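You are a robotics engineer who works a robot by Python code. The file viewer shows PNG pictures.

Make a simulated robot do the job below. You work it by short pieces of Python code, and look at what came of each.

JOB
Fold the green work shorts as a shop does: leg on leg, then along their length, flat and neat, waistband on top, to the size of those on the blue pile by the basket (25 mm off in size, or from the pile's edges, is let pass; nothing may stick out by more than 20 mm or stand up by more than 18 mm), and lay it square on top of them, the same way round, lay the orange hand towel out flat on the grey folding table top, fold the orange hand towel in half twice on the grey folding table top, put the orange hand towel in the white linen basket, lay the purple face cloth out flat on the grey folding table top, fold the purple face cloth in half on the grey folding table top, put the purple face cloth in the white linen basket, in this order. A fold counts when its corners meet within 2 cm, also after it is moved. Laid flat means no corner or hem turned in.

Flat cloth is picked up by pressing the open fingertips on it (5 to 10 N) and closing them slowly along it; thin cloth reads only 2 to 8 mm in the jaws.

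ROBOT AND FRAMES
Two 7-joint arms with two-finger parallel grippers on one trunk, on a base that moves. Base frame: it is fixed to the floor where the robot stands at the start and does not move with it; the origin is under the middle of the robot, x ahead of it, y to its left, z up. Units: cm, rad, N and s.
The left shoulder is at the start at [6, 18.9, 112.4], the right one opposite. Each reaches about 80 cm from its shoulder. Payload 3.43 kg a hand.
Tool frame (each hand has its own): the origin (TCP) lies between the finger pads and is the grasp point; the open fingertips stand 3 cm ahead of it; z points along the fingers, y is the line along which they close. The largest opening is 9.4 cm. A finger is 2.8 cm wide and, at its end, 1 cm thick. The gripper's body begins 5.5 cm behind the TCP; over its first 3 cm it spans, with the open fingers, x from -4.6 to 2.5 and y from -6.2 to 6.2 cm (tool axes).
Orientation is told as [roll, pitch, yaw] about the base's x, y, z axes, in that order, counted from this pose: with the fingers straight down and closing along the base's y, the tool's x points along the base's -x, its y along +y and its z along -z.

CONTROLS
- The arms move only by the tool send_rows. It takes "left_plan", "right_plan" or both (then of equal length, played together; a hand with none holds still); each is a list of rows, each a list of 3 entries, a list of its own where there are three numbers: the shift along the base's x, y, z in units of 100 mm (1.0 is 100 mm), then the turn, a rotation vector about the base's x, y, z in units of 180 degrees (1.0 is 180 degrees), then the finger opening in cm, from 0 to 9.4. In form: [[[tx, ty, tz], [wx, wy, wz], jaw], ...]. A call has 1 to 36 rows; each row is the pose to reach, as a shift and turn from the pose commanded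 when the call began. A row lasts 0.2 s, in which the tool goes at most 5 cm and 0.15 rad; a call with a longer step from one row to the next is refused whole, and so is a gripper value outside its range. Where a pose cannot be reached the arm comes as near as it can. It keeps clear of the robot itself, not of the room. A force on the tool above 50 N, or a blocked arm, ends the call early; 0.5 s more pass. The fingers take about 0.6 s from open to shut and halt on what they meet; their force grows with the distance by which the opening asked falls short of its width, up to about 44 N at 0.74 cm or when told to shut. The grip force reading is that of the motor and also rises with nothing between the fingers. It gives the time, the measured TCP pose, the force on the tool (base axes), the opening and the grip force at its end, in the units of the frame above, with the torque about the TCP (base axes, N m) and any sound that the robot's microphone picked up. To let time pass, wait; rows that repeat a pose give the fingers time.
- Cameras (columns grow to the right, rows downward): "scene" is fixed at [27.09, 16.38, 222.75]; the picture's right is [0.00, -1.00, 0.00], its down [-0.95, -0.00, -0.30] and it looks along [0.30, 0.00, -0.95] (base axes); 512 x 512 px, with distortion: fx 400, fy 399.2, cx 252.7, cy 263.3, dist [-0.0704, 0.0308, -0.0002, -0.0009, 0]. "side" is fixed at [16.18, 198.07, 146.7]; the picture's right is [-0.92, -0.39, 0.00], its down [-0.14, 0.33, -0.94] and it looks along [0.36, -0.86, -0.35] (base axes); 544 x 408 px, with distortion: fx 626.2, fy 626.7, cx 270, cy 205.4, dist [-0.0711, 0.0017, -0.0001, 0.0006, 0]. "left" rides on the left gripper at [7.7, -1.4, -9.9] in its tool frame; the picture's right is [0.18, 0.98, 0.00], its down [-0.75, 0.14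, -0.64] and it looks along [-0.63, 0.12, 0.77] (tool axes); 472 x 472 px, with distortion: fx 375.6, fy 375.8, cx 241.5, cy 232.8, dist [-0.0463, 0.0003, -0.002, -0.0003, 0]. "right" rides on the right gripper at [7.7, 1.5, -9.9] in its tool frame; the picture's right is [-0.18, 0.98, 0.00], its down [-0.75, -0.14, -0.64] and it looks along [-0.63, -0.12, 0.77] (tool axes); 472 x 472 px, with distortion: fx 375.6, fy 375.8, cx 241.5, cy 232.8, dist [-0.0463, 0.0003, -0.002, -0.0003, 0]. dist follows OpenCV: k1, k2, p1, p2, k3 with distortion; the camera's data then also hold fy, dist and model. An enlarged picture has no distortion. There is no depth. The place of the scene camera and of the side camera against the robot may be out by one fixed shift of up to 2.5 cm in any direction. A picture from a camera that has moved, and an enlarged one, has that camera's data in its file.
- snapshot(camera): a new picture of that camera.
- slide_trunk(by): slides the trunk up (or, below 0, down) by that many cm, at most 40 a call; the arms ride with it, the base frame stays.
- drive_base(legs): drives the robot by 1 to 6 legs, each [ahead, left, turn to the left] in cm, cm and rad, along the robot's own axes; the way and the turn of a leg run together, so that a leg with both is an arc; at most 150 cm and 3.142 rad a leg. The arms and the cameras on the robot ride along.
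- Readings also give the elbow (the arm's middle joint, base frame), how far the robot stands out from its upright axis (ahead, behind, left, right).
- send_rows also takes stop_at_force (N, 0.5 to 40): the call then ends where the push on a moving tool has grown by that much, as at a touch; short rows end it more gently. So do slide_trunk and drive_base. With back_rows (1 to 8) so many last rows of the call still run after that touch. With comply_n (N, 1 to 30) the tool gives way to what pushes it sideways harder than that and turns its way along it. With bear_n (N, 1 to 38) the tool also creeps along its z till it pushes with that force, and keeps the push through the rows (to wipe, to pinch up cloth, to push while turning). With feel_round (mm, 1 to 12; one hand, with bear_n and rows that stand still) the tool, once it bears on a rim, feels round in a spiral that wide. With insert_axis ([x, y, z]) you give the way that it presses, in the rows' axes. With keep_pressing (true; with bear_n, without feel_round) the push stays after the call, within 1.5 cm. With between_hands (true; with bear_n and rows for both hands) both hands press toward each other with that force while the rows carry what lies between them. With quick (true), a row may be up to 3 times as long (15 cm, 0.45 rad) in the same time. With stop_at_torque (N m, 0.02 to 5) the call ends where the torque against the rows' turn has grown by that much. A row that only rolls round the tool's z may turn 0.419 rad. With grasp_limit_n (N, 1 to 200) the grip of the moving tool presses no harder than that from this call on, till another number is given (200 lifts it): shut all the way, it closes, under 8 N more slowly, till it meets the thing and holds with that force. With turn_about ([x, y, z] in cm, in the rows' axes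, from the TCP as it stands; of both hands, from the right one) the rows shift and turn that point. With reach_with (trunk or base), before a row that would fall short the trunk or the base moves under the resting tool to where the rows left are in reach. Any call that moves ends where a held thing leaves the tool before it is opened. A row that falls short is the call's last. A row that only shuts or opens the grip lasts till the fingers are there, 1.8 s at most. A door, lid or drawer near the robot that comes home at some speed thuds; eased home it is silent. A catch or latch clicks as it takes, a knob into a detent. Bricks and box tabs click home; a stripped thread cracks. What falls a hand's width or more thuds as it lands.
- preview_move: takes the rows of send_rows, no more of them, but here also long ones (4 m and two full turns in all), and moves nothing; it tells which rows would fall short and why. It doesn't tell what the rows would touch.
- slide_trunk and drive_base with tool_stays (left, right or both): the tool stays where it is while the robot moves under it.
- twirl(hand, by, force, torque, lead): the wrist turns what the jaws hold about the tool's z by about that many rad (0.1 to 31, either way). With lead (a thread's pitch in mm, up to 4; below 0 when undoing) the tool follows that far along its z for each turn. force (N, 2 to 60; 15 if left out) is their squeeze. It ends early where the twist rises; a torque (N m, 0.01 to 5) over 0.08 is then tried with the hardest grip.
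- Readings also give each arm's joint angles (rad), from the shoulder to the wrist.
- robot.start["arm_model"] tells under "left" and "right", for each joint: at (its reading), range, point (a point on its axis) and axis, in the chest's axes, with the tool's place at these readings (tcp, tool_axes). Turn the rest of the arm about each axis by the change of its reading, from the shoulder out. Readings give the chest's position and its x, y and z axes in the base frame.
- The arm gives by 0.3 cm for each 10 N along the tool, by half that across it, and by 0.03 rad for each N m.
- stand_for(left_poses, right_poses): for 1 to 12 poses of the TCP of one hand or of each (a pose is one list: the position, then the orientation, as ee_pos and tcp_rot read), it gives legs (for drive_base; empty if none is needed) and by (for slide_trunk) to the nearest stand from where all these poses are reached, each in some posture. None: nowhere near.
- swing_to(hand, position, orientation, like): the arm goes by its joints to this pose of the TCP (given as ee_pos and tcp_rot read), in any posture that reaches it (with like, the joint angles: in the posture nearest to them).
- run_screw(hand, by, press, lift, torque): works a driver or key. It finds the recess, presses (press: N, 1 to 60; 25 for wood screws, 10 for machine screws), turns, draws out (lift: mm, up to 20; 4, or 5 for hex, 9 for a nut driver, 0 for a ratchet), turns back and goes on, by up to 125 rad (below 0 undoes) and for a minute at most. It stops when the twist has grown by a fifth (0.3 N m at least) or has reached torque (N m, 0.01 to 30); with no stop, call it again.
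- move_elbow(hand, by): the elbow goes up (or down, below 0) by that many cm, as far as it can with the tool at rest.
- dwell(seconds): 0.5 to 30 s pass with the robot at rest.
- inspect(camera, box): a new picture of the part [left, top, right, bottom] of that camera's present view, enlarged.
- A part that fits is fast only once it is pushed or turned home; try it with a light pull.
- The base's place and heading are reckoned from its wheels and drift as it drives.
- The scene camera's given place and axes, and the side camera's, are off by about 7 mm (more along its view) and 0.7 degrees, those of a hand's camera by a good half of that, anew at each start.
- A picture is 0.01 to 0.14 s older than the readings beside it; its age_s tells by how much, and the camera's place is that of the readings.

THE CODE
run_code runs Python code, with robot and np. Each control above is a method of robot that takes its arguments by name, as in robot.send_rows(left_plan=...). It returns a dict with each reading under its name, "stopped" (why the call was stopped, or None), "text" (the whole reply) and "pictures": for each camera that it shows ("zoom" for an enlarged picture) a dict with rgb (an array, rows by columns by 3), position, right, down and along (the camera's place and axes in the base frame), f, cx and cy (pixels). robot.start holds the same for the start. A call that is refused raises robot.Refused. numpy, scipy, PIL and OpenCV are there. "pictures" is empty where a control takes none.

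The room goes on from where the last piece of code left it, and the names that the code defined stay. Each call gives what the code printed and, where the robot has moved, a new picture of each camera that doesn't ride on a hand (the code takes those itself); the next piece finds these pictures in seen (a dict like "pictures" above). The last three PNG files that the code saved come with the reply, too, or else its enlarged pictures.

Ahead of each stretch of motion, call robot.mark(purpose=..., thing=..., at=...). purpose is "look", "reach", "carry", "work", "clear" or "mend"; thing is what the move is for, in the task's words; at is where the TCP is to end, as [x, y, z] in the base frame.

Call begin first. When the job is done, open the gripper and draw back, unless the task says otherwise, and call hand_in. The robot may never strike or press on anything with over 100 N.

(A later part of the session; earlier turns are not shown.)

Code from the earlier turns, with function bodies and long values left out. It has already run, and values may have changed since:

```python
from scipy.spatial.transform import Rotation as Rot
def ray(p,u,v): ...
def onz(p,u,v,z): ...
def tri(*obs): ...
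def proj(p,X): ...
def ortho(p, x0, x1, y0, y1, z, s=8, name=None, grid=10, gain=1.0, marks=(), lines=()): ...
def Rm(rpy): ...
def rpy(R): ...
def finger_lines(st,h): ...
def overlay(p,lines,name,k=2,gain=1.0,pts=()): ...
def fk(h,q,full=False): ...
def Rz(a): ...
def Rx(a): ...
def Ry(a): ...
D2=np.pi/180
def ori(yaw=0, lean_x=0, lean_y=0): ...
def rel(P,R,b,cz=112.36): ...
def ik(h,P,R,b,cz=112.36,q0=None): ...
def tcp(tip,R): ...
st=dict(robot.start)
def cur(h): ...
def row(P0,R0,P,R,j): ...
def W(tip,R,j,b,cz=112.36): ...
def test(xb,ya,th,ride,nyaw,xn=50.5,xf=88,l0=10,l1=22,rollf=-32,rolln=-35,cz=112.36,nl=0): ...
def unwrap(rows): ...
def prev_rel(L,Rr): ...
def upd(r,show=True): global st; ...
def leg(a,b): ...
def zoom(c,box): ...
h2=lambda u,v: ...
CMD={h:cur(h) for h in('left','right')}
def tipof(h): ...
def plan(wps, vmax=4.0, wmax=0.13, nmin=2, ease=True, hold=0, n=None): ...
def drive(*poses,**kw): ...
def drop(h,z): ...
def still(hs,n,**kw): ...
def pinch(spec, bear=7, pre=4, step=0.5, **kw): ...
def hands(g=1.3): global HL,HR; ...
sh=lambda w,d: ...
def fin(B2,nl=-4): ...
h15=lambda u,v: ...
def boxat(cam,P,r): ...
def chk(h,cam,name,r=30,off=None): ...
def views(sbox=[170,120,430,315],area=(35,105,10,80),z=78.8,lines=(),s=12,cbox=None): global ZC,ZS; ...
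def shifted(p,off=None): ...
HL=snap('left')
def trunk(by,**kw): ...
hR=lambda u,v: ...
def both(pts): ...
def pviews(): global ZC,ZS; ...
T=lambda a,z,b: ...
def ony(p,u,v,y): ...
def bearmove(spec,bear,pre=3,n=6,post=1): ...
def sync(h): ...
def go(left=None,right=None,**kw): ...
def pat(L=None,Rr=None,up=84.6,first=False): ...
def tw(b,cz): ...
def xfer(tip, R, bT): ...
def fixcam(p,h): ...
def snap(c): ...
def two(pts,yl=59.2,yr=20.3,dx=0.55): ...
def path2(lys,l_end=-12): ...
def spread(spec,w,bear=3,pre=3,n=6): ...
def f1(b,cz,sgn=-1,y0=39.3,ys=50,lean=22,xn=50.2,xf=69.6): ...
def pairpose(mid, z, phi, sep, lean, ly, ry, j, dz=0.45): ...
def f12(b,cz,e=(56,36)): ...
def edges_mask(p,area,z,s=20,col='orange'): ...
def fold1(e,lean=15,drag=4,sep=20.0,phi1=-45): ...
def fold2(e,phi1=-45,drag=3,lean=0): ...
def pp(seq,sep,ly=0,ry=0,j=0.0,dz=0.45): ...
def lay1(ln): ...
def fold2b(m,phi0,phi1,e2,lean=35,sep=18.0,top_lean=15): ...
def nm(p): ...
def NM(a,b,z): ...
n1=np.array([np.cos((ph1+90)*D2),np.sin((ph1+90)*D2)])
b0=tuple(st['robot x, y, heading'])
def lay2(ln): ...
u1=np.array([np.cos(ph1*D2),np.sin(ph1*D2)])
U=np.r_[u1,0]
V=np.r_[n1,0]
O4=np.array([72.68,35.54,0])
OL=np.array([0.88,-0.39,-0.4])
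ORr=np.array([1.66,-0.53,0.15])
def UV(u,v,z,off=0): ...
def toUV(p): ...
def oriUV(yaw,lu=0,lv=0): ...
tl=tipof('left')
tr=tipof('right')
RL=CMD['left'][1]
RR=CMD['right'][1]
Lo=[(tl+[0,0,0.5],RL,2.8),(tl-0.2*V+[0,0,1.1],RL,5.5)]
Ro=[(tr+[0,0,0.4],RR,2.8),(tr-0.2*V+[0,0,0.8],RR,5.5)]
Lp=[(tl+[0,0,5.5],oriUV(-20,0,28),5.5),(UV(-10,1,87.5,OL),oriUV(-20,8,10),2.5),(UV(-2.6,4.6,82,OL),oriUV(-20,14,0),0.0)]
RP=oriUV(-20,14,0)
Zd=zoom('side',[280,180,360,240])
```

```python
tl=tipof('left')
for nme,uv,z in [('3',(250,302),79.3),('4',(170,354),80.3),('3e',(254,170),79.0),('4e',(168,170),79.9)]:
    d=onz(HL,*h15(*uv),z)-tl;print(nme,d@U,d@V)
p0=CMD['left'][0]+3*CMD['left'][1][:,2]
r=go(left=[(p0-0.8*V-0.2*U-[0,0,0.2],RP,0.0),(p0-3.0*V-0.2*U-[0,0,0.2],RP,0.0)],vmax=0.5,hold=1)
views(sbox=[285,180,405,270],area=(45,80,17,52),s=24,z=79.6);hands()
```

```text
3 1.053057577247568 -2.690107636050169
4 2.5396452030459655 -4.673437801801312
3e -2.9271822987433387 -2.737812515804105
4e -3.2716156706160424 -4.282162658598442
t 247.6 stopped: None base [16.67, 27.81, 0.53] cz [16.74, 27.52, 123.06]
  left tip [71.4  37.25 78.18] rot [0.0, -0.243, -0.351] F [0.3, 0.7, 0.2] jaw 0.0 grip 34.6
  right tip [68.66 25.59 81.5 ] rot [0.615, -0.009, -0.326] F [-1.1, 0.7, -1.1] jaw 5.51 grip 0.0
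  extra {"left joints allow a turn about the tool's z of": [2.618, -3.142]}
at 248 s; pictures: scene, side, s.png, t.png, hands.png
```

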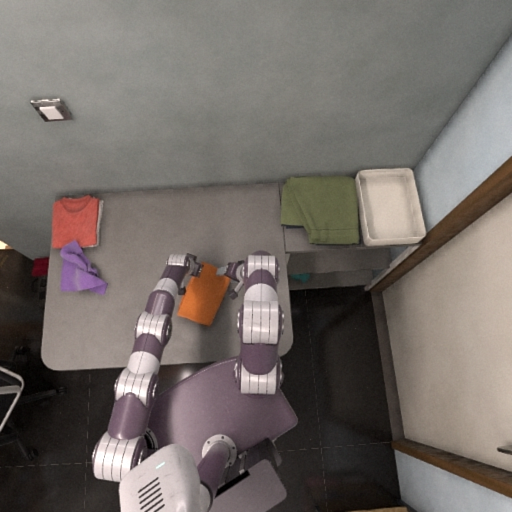

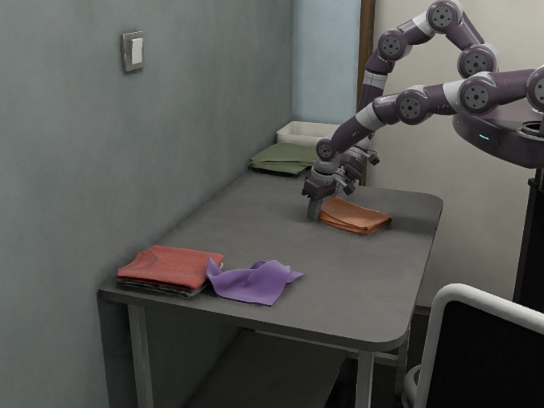

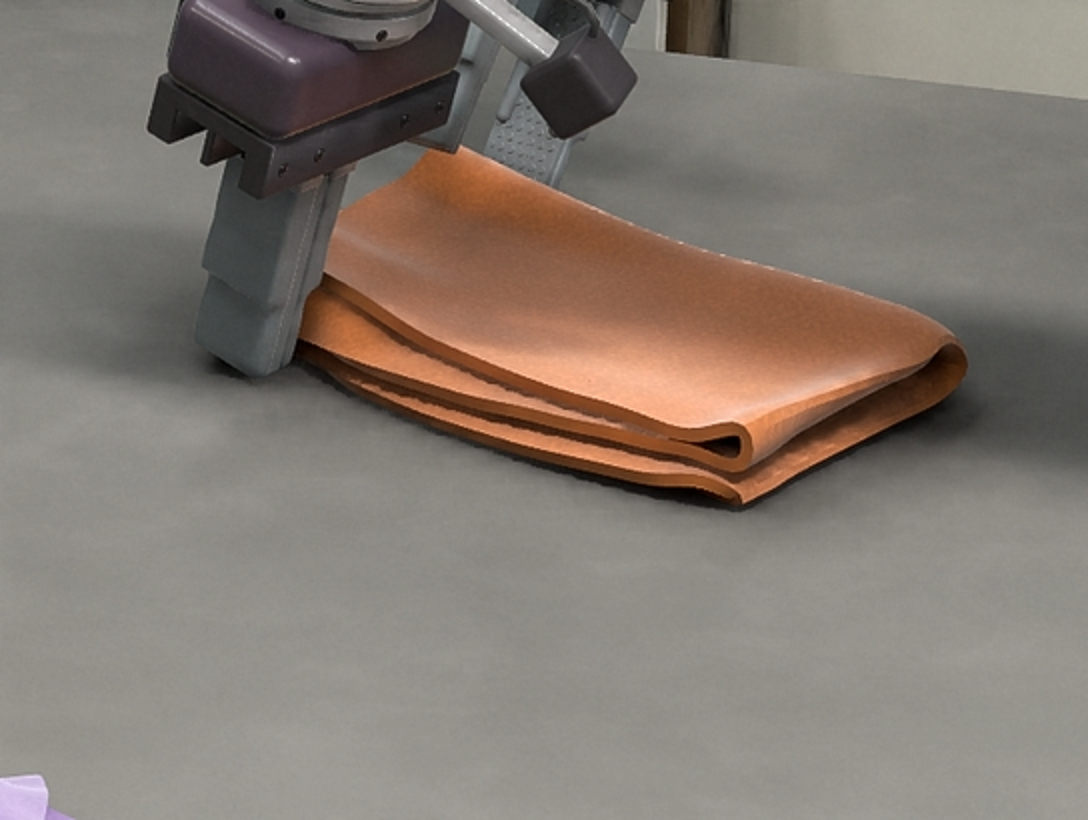

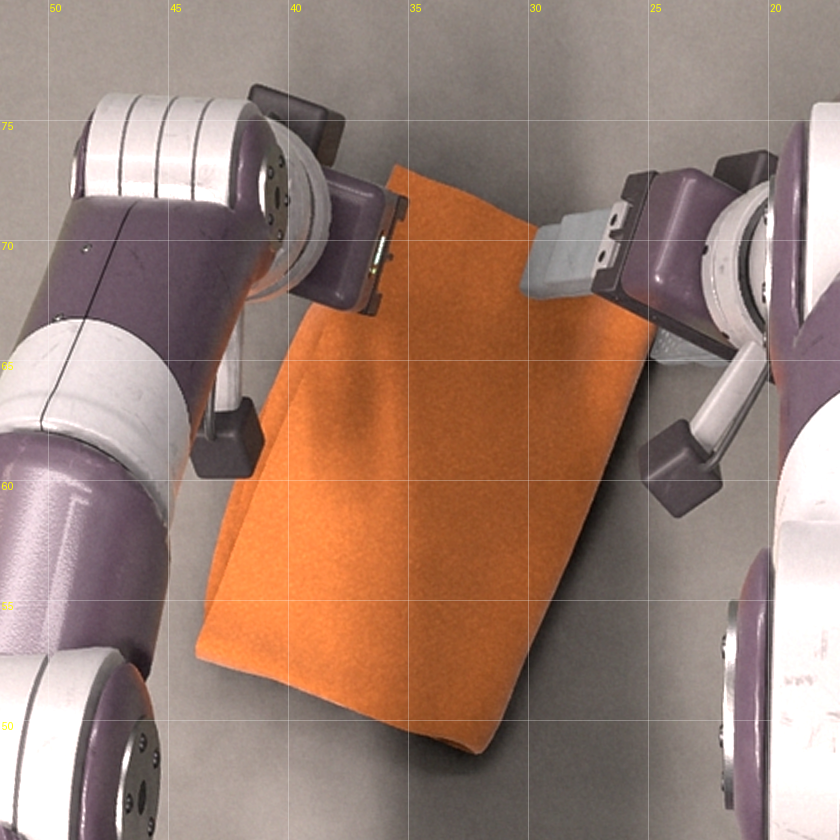

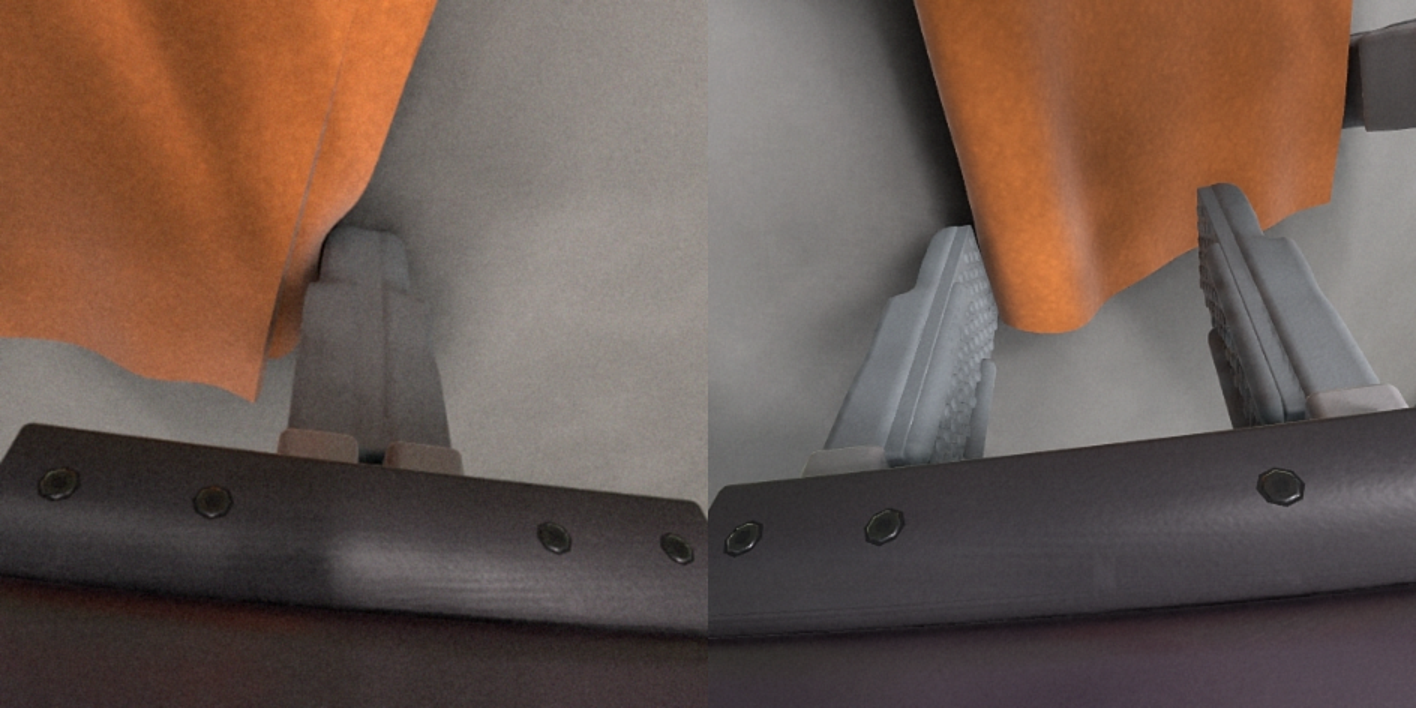

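```python
Za=zoom('side',[304,196,356,235]);overlay(Za,[],'a.png',k=2,gain=2.0)
Zb=zoom('left',[90,90,290,290]);overlay(Zb,[],'b.png',k=2,gain=1.6)
Zc=zoom('right',[330,0,472,142]);overlay(Zc,[],'c.png',k=2,gain=1.5)
print(toUV(tipof('left')-OL),toUV(tipof('right')-ORr))
```

```text
[-2.75  1.24 78.58] [ -2.12 -10.79  81.35]
at 248 s; pictures: a.png, b.png, c.png
```

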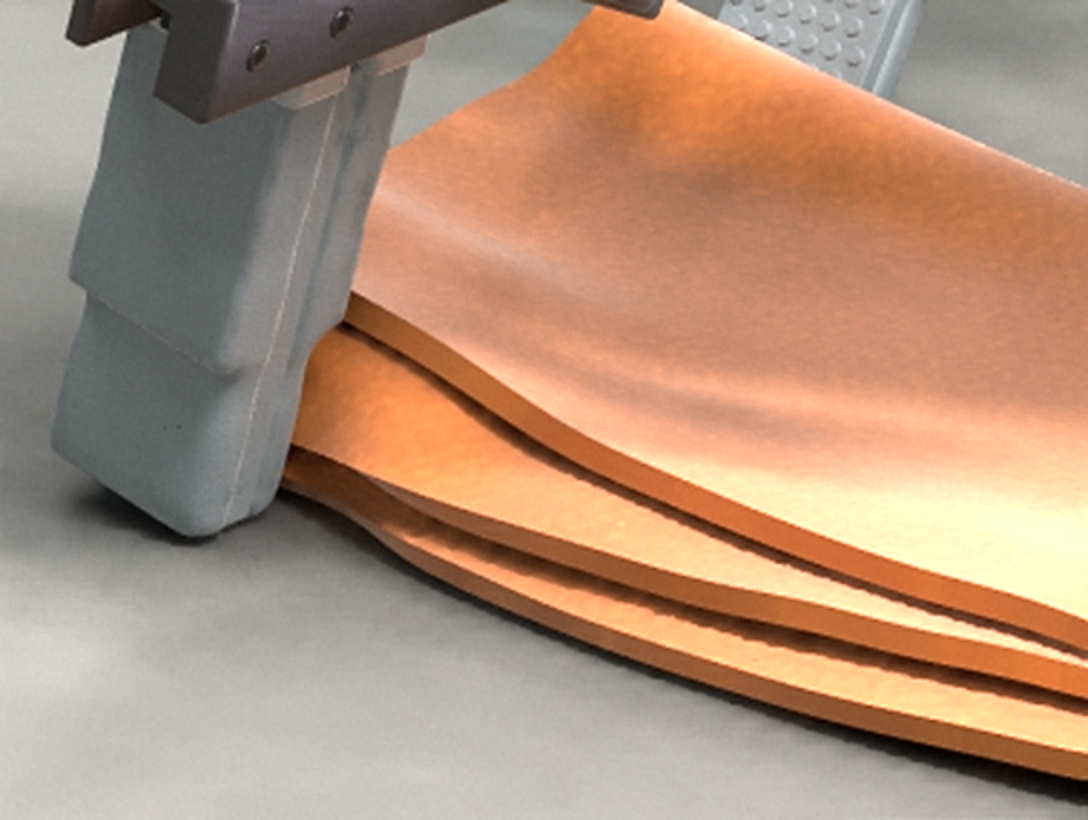

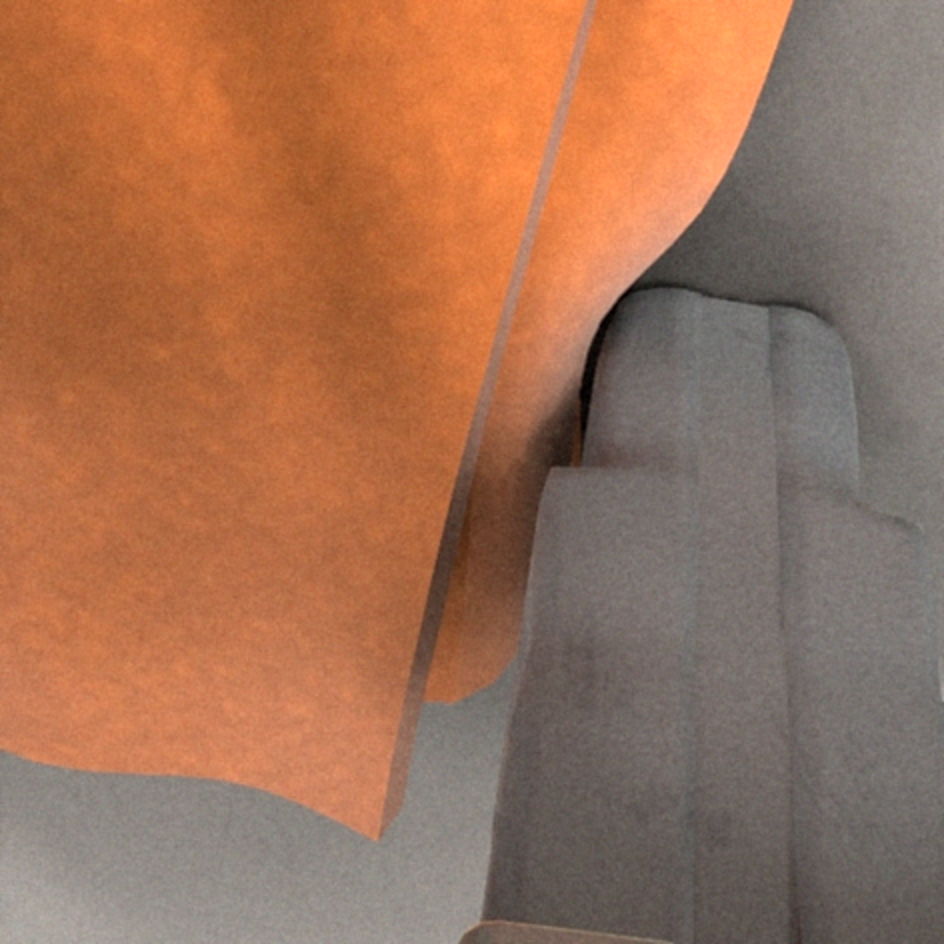

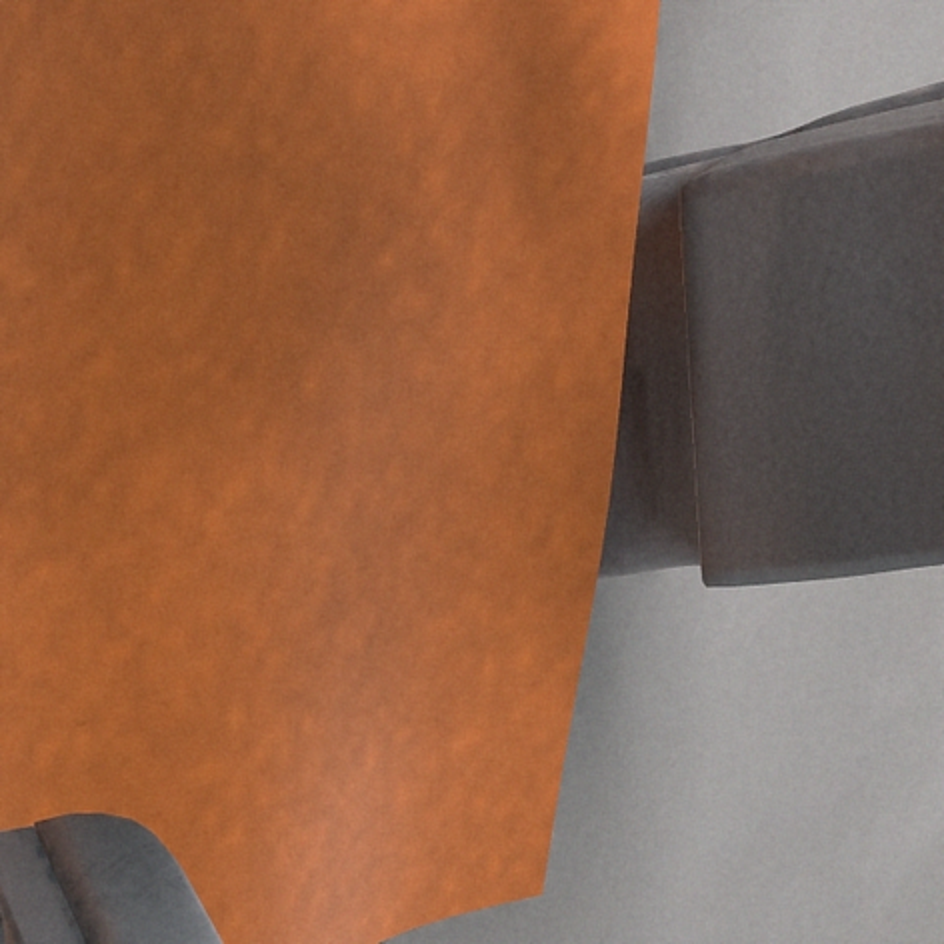

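```python
b0=tuple(st['robot x, y, heading'])
for b,cz in [(b0,123),(b0,115),((20.5,29,30*D2),123),((22,28,30*D2),123),((21,26,25*D2),123)]:
    L=[W(UV(-6,3,85,OL),oriUV(-70,5),2,b,cz),W(UV(-4.9,1.9,82,OL),oriUV(-110),4.2,b,cz),W(UV(-4.9,1.9,78.7,OL),oriUV(-110),4.2,b,cz),W(UV(-4.2,0,82,OL),oriUV(-110),0,b,cz)]
    Rr=[W(tipof('right'),CMD['right'][1],5.5,b,cz)]*4
    print(b,cz,prev_rel(L,Rr)[:220])
```

```text
(16.67, 27.81, 0.53) 123 left hand would fall short: row 2, 3, 4 (row 2: joint 6 at its end (1 is at the shoulder); short by 1.8 cm and 0.349 rad; no clear posture reaches the last pose from here; it does with the base 10.0 cm ahead and 0.0 to t
(16.67, 27.81, 0.53) 115 left hand would fall short: row 2, 3, 4 (row 2: joint 6 at its end (1 is at the shoulder); short by 1.6 cm and 0.297 rad; no clear posture reaches the last pose from here; it does with the base 10.0 cm ahead and 0.0 to t
(20.5, 29, 0.5235987755982988) 123 every row is in reach
(22, 28, 0.5235987755982988) 123 every row is in reach
(21, 26, 0.4363323129985824) 123 every row is in reach
at 248 s; pictures: scene, side
```

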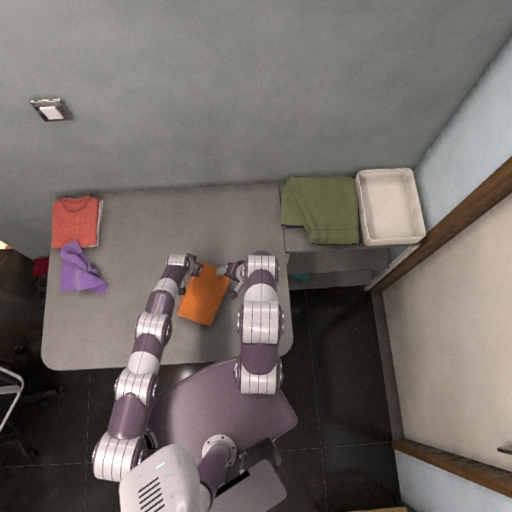

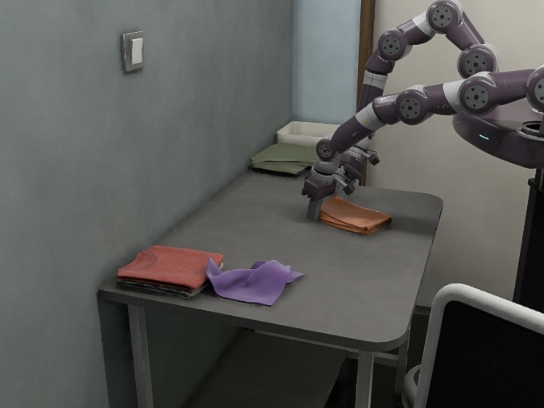

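```python
B3=(21.5,29,30.4)
p0=CMD['left'][0]+3*CMD['left'][1][:,2]
pT,RT=xfer(UV(-4.9,2.4,83.5,OL),oriUV(-110),B3)
r=go(left=[(p0+2.2*V+[0,0,0.4],RP,0.0),(p0+2.6*V-1.5*U+[0,0,4],oriUV(-45,10),1.5),(pT,RT,4.2)],vmax=2.5)
r=drive(B3,tool_stays='right')
print(toUV(tipof('left')-OL),toUV(tipof('right')-ORr))
views(sbox=[285,180,405,270],area=(45,80,17,52),s=24,z=79.6);hands()
```

```text
t 251.3 stopped: None base [16.67, 27.81, 0.53] cz [16.73, 27.5, 123.06]
  left tip [65.01 37.91 83.07] rot [-0.004, 0.005, -1.92] F [0.2, 0.4, 0.2] jaw 4.21 grip 0.0
  right tip [68.65 25.58 81.5 ] rot [0.615, -0.009, -0.326] F [-1.0, 0.7, -1.1] jaw 5.51 grip 0.0
  extra {"left joints allow a turn about the tool's z of": [1.222, -4.712]}
t 253.2 stopped: None base [21.47, 28.96, 0.531] cz [21.54, 28.79, 123.1]
  left tip [69.78 39.15 83.14] rot [-0.004, 0.005, -1.918] F [0.3, 0.6, -0.1] jaw 4.21 grip 0.1
  right tip [68.58 25.62 81.56] rot [0.614, -0.012, -0.328] F [-0.8, 1.0, -0.9] jaw 5.51 grip 0.1
[-4.92  2.47 83.54] [ -2.2  -10.8   81.41]
at 253 s; pictures: scene, side, s.png, t.png, hands.png
```

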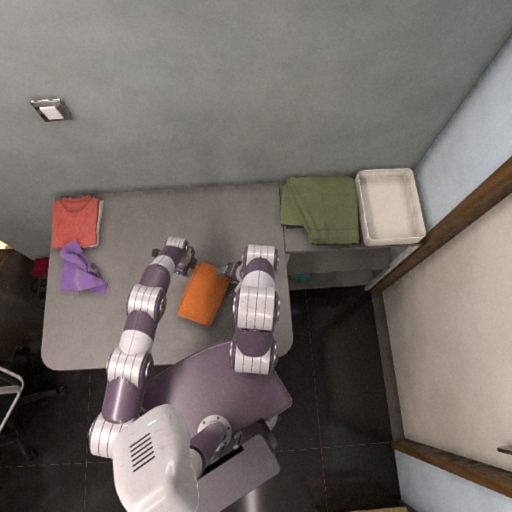

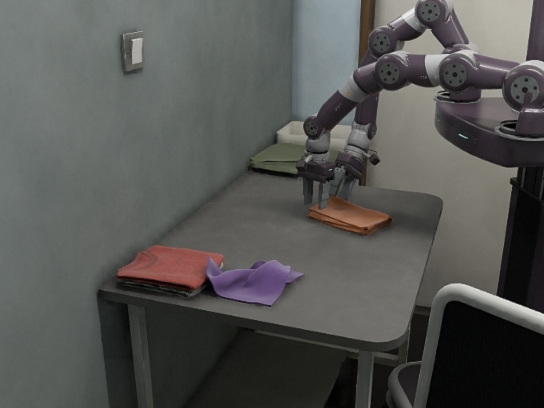

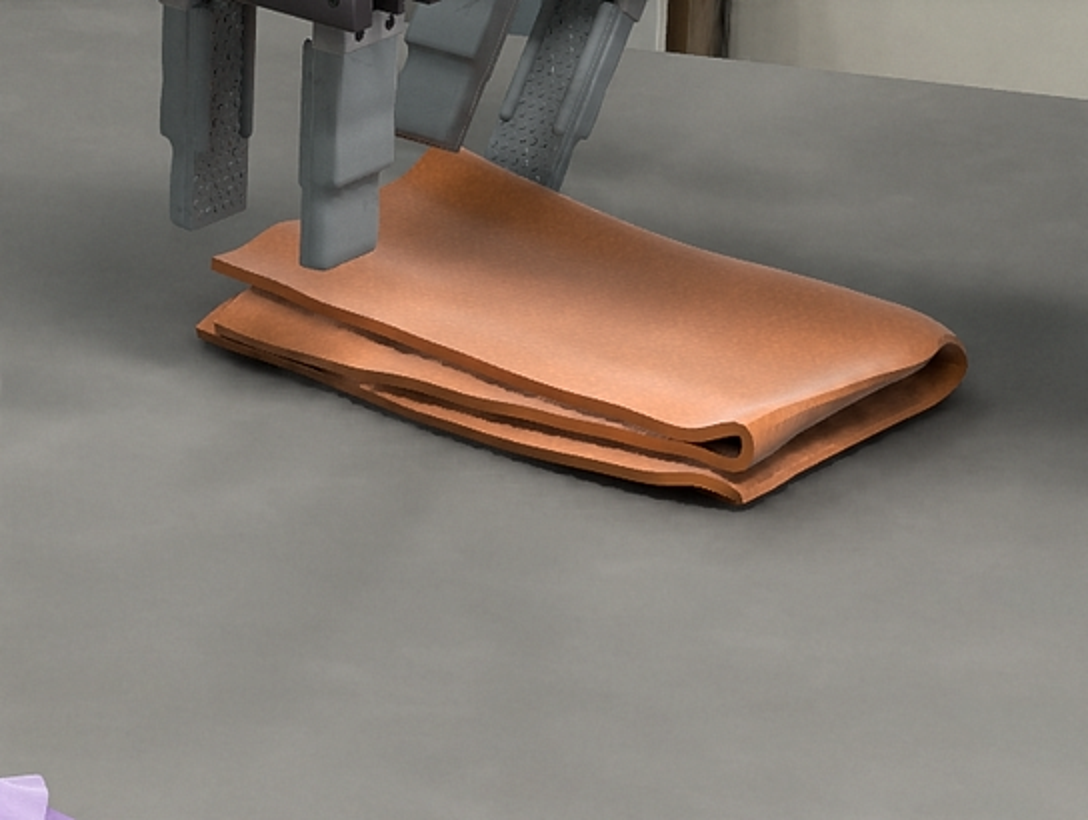

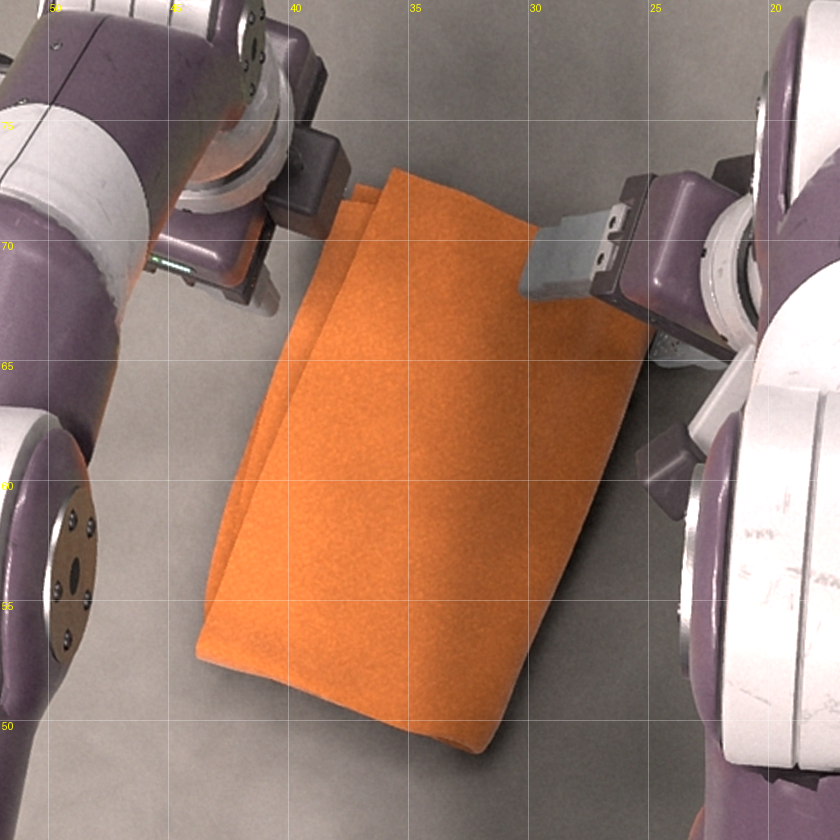

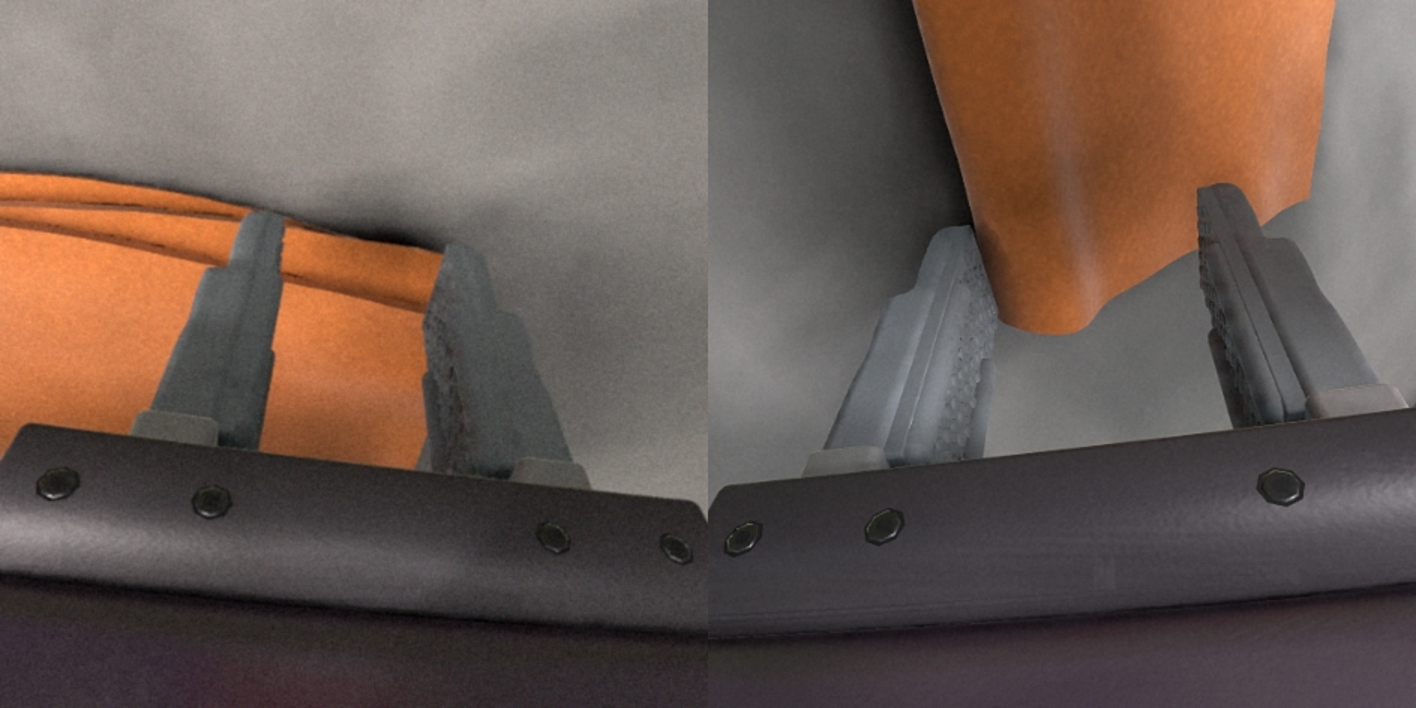

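```python
tl=tipof('left')
Zb=zoom('left',[60,90,340,260]);overlay(Zb,[],'b.png',k=2,gain=1.5)
Za=zoom('side',[302,192,346,225]);overlay(Za,[],'a.png',k=2,gain=1.6)
Zc=zoom('scene',[180,252,232,304]);overlay(Zc,[],'c.png',k=2,gain=1.2)
for nme,uv,z in [('3',(300,226),78.85),('3',(440,255),78.85),('3',(200,215),79.0),('2',(200,199),78.4),('4',(290,281),79.8),('4',(425,314),80.1),('4',(200,264),79.7)]:
    d=onz(HL,*h15(*uv),z)-tl;print(nme,round(d@U,2),round(d@V,2))
```

```text
3 -1.71 -1.31
3 3.22 -1.5
3 -5.01 -1.45
2 -5.15 -1.18
4 -1.78 -2.93
4 3.02 -3.2
4 -4.84 -2.89
at 253 s; pictures: b.png, a.png, c.png
```

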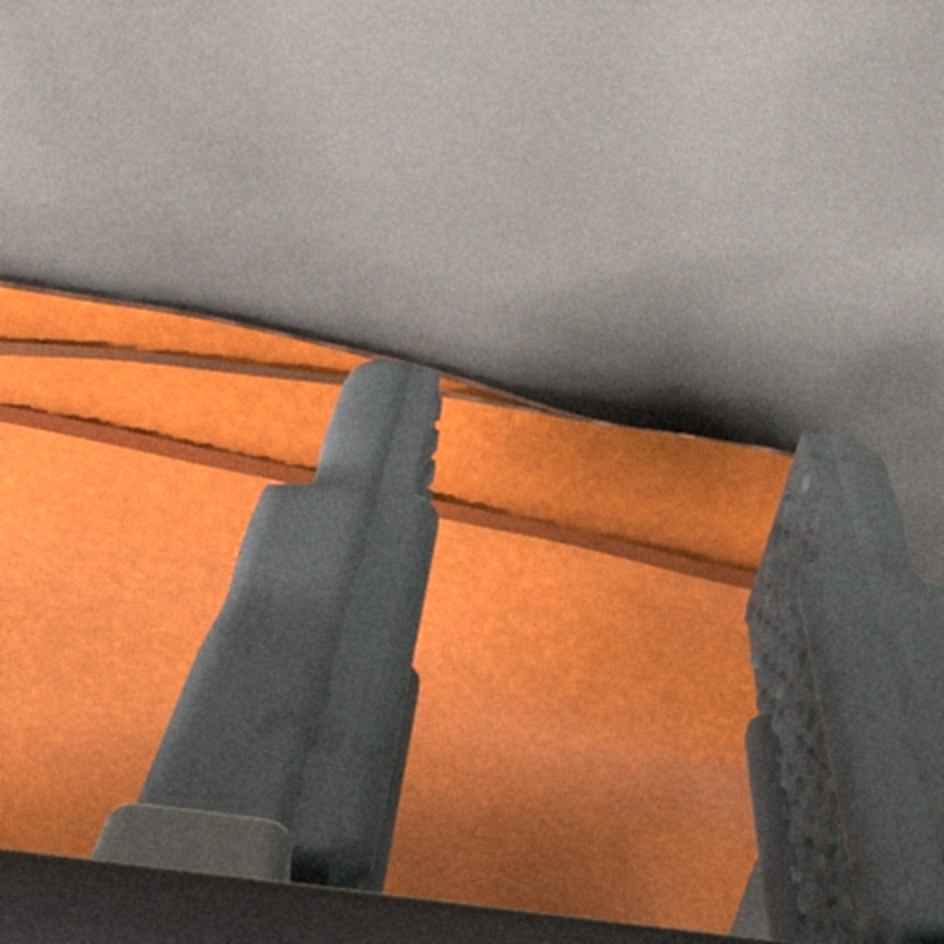

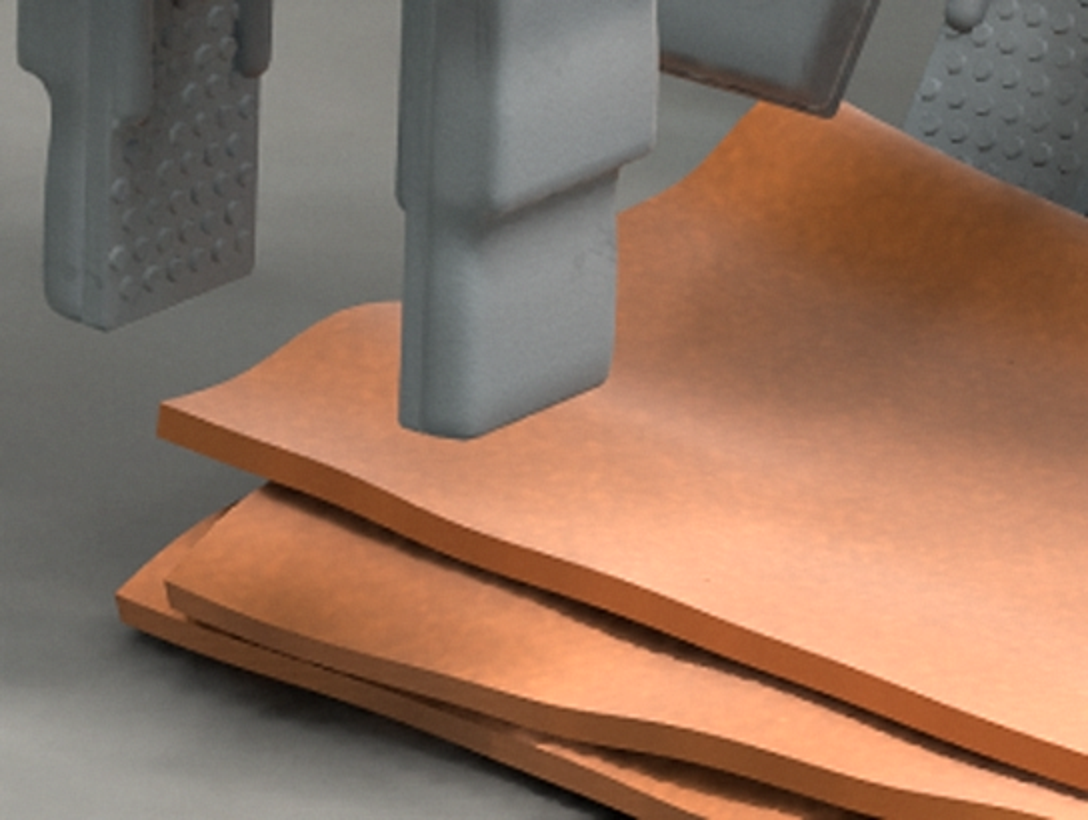

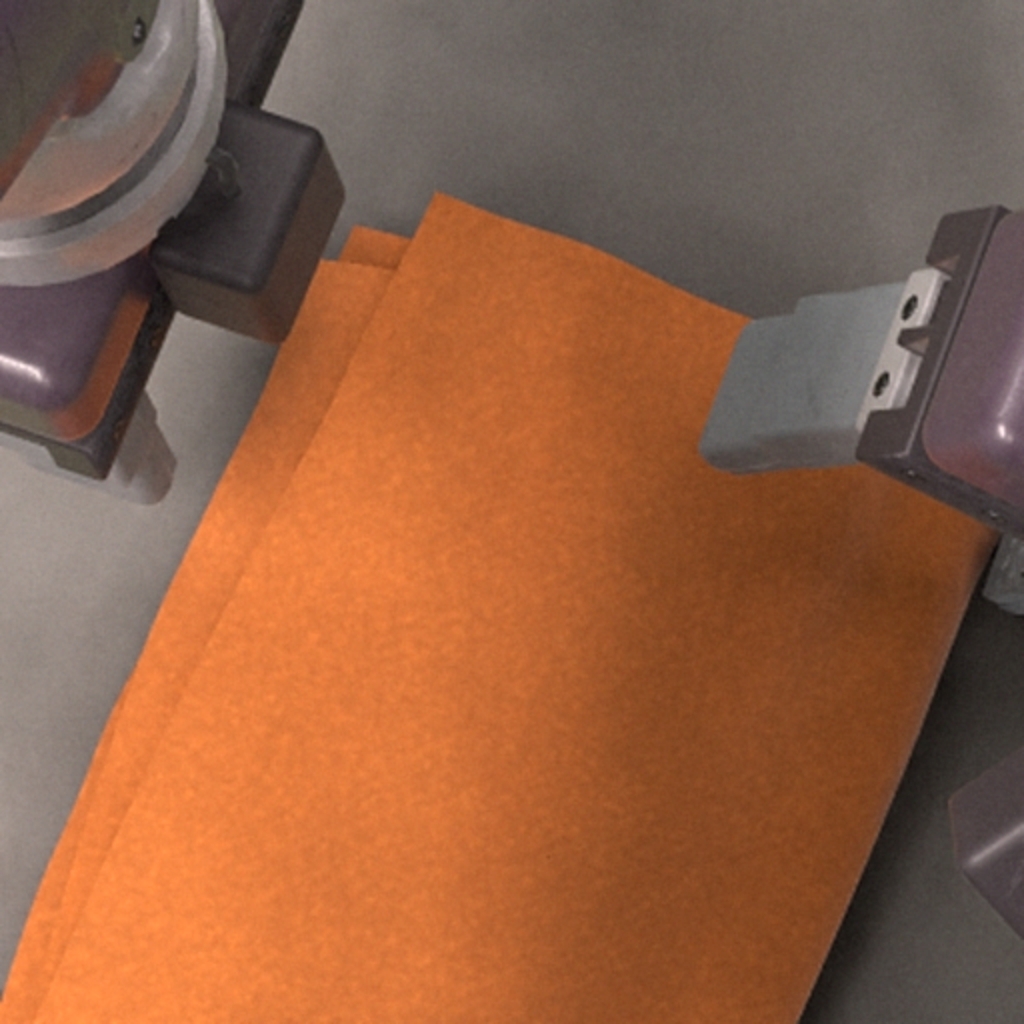

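```python
p0=CMD['left'][0]+3*CMD['left'][1][:,2];p1=p0-1.5*V;p1[2]=79.1
RQ=oriUV(-112)
r=go(left=[((p1[0],p1[1],81.5),RQ,4.2),(p1,RQ,4.2)],vmax=1.6)
Zb=zoom('left',[120,90,400,280]);overlay(Zb,[],'b.png',k=2,gain=1.5)
Za=zoom('side',[298,188,354,230]);overlay(Za,[],'a.png',k=2,gain=1.6)
```

```text
t 254.3 stopped: None base [21.46, 28.96, 0.531] cz [21.59, 28.78, 123.1]
  left tip [69.34 37.75 79.17] rot [0.002, 0.002, -1.953] F [0.2, 0.0, 2.1] jaw 4.21 grip 0.0
  right tip [68.66 25.61 81.5 ] rot [0.614, -0.01, -0.328] F [-1.0, 1.0, -1.1] jaw 5.51 grip 0.0
  extra {"left joints allow a turn about the tool's z of": [1.222, -4.712]}
at 254 s; pictures: scene, side, b.png, a.png
```

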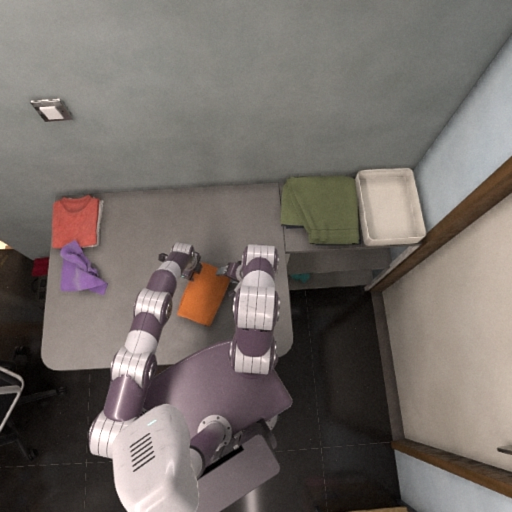

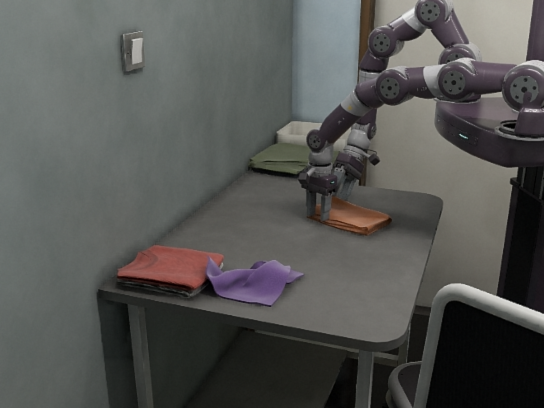

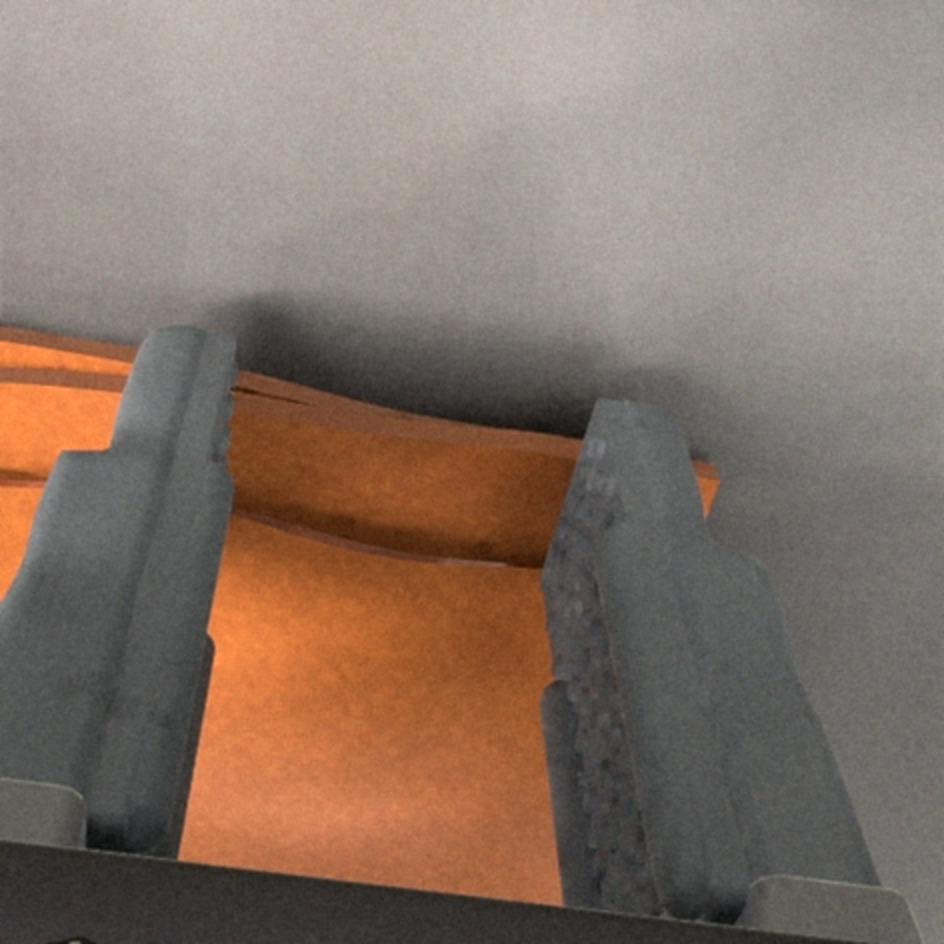

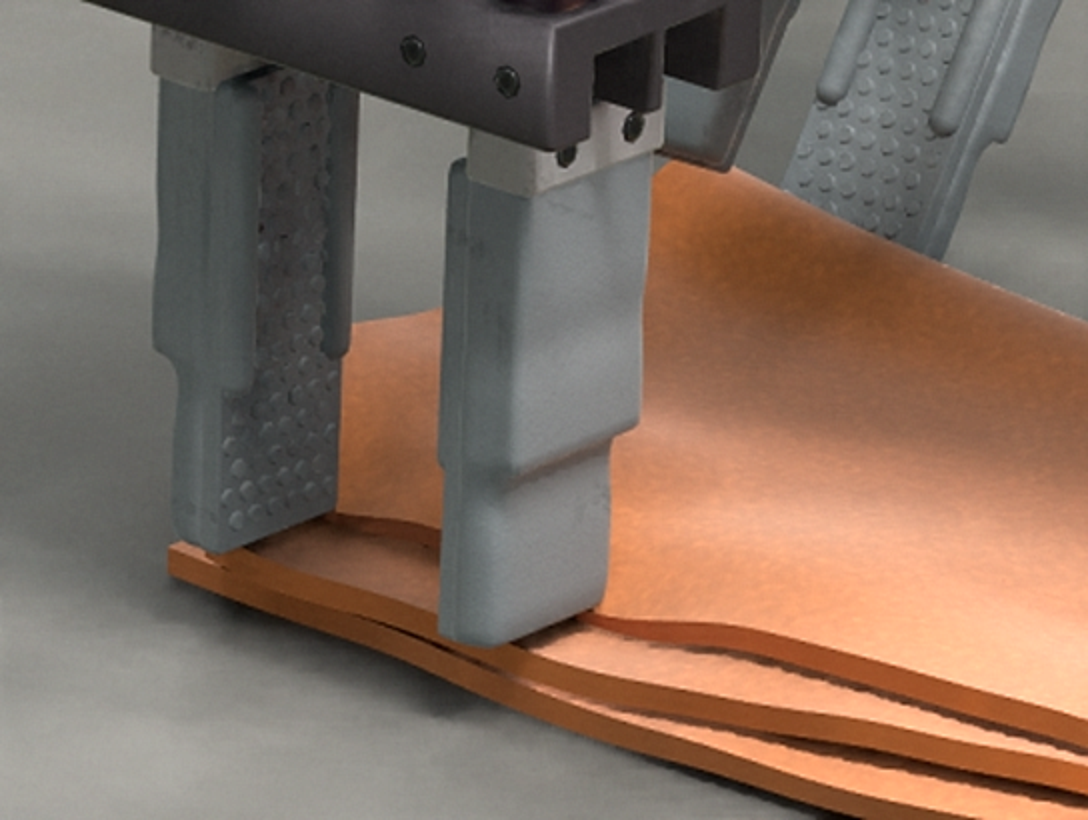

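```python
p2=p1+0.55*V;p2[2]=78.95
r=go(left=[(p1+0.3*V+[0,0,1.3],RQ,4.2),(p2+[0,0,1.3],RQ,4.2),(p2,RQ,4.2)],vmax=0.8)
Zb=zoom('left',[120,90,400,280]);overlay(Zb,[],'b.png',k=2,gain=1.5)
Za=zoom('side',[298,188,354,230]);overlay(Za,[],'a.png',k=2,gain=1.6)
```

```text
t 255.6 stopped: None base [21.47, 28.96, 0.531] cz [21.62, 28.75, 123.08]
  left tip [69.5  38.29 78.92] rot [0.0, 0.002, -1.953] F [0.2, 0.3, 0.6] jaw 4.21 grip 0.2
  right tip [68.69 25.6  81.5 ] rot [0.614, -0.01, -0.328] F [-1.2, 0.9, -0.9] jaw 5.51 grip 0.2
  extra {"left joints allow a turn about the tool's z of": [1.222, -4.712]}
at 256 s; pictures: scene, side, b.png, a.png
```

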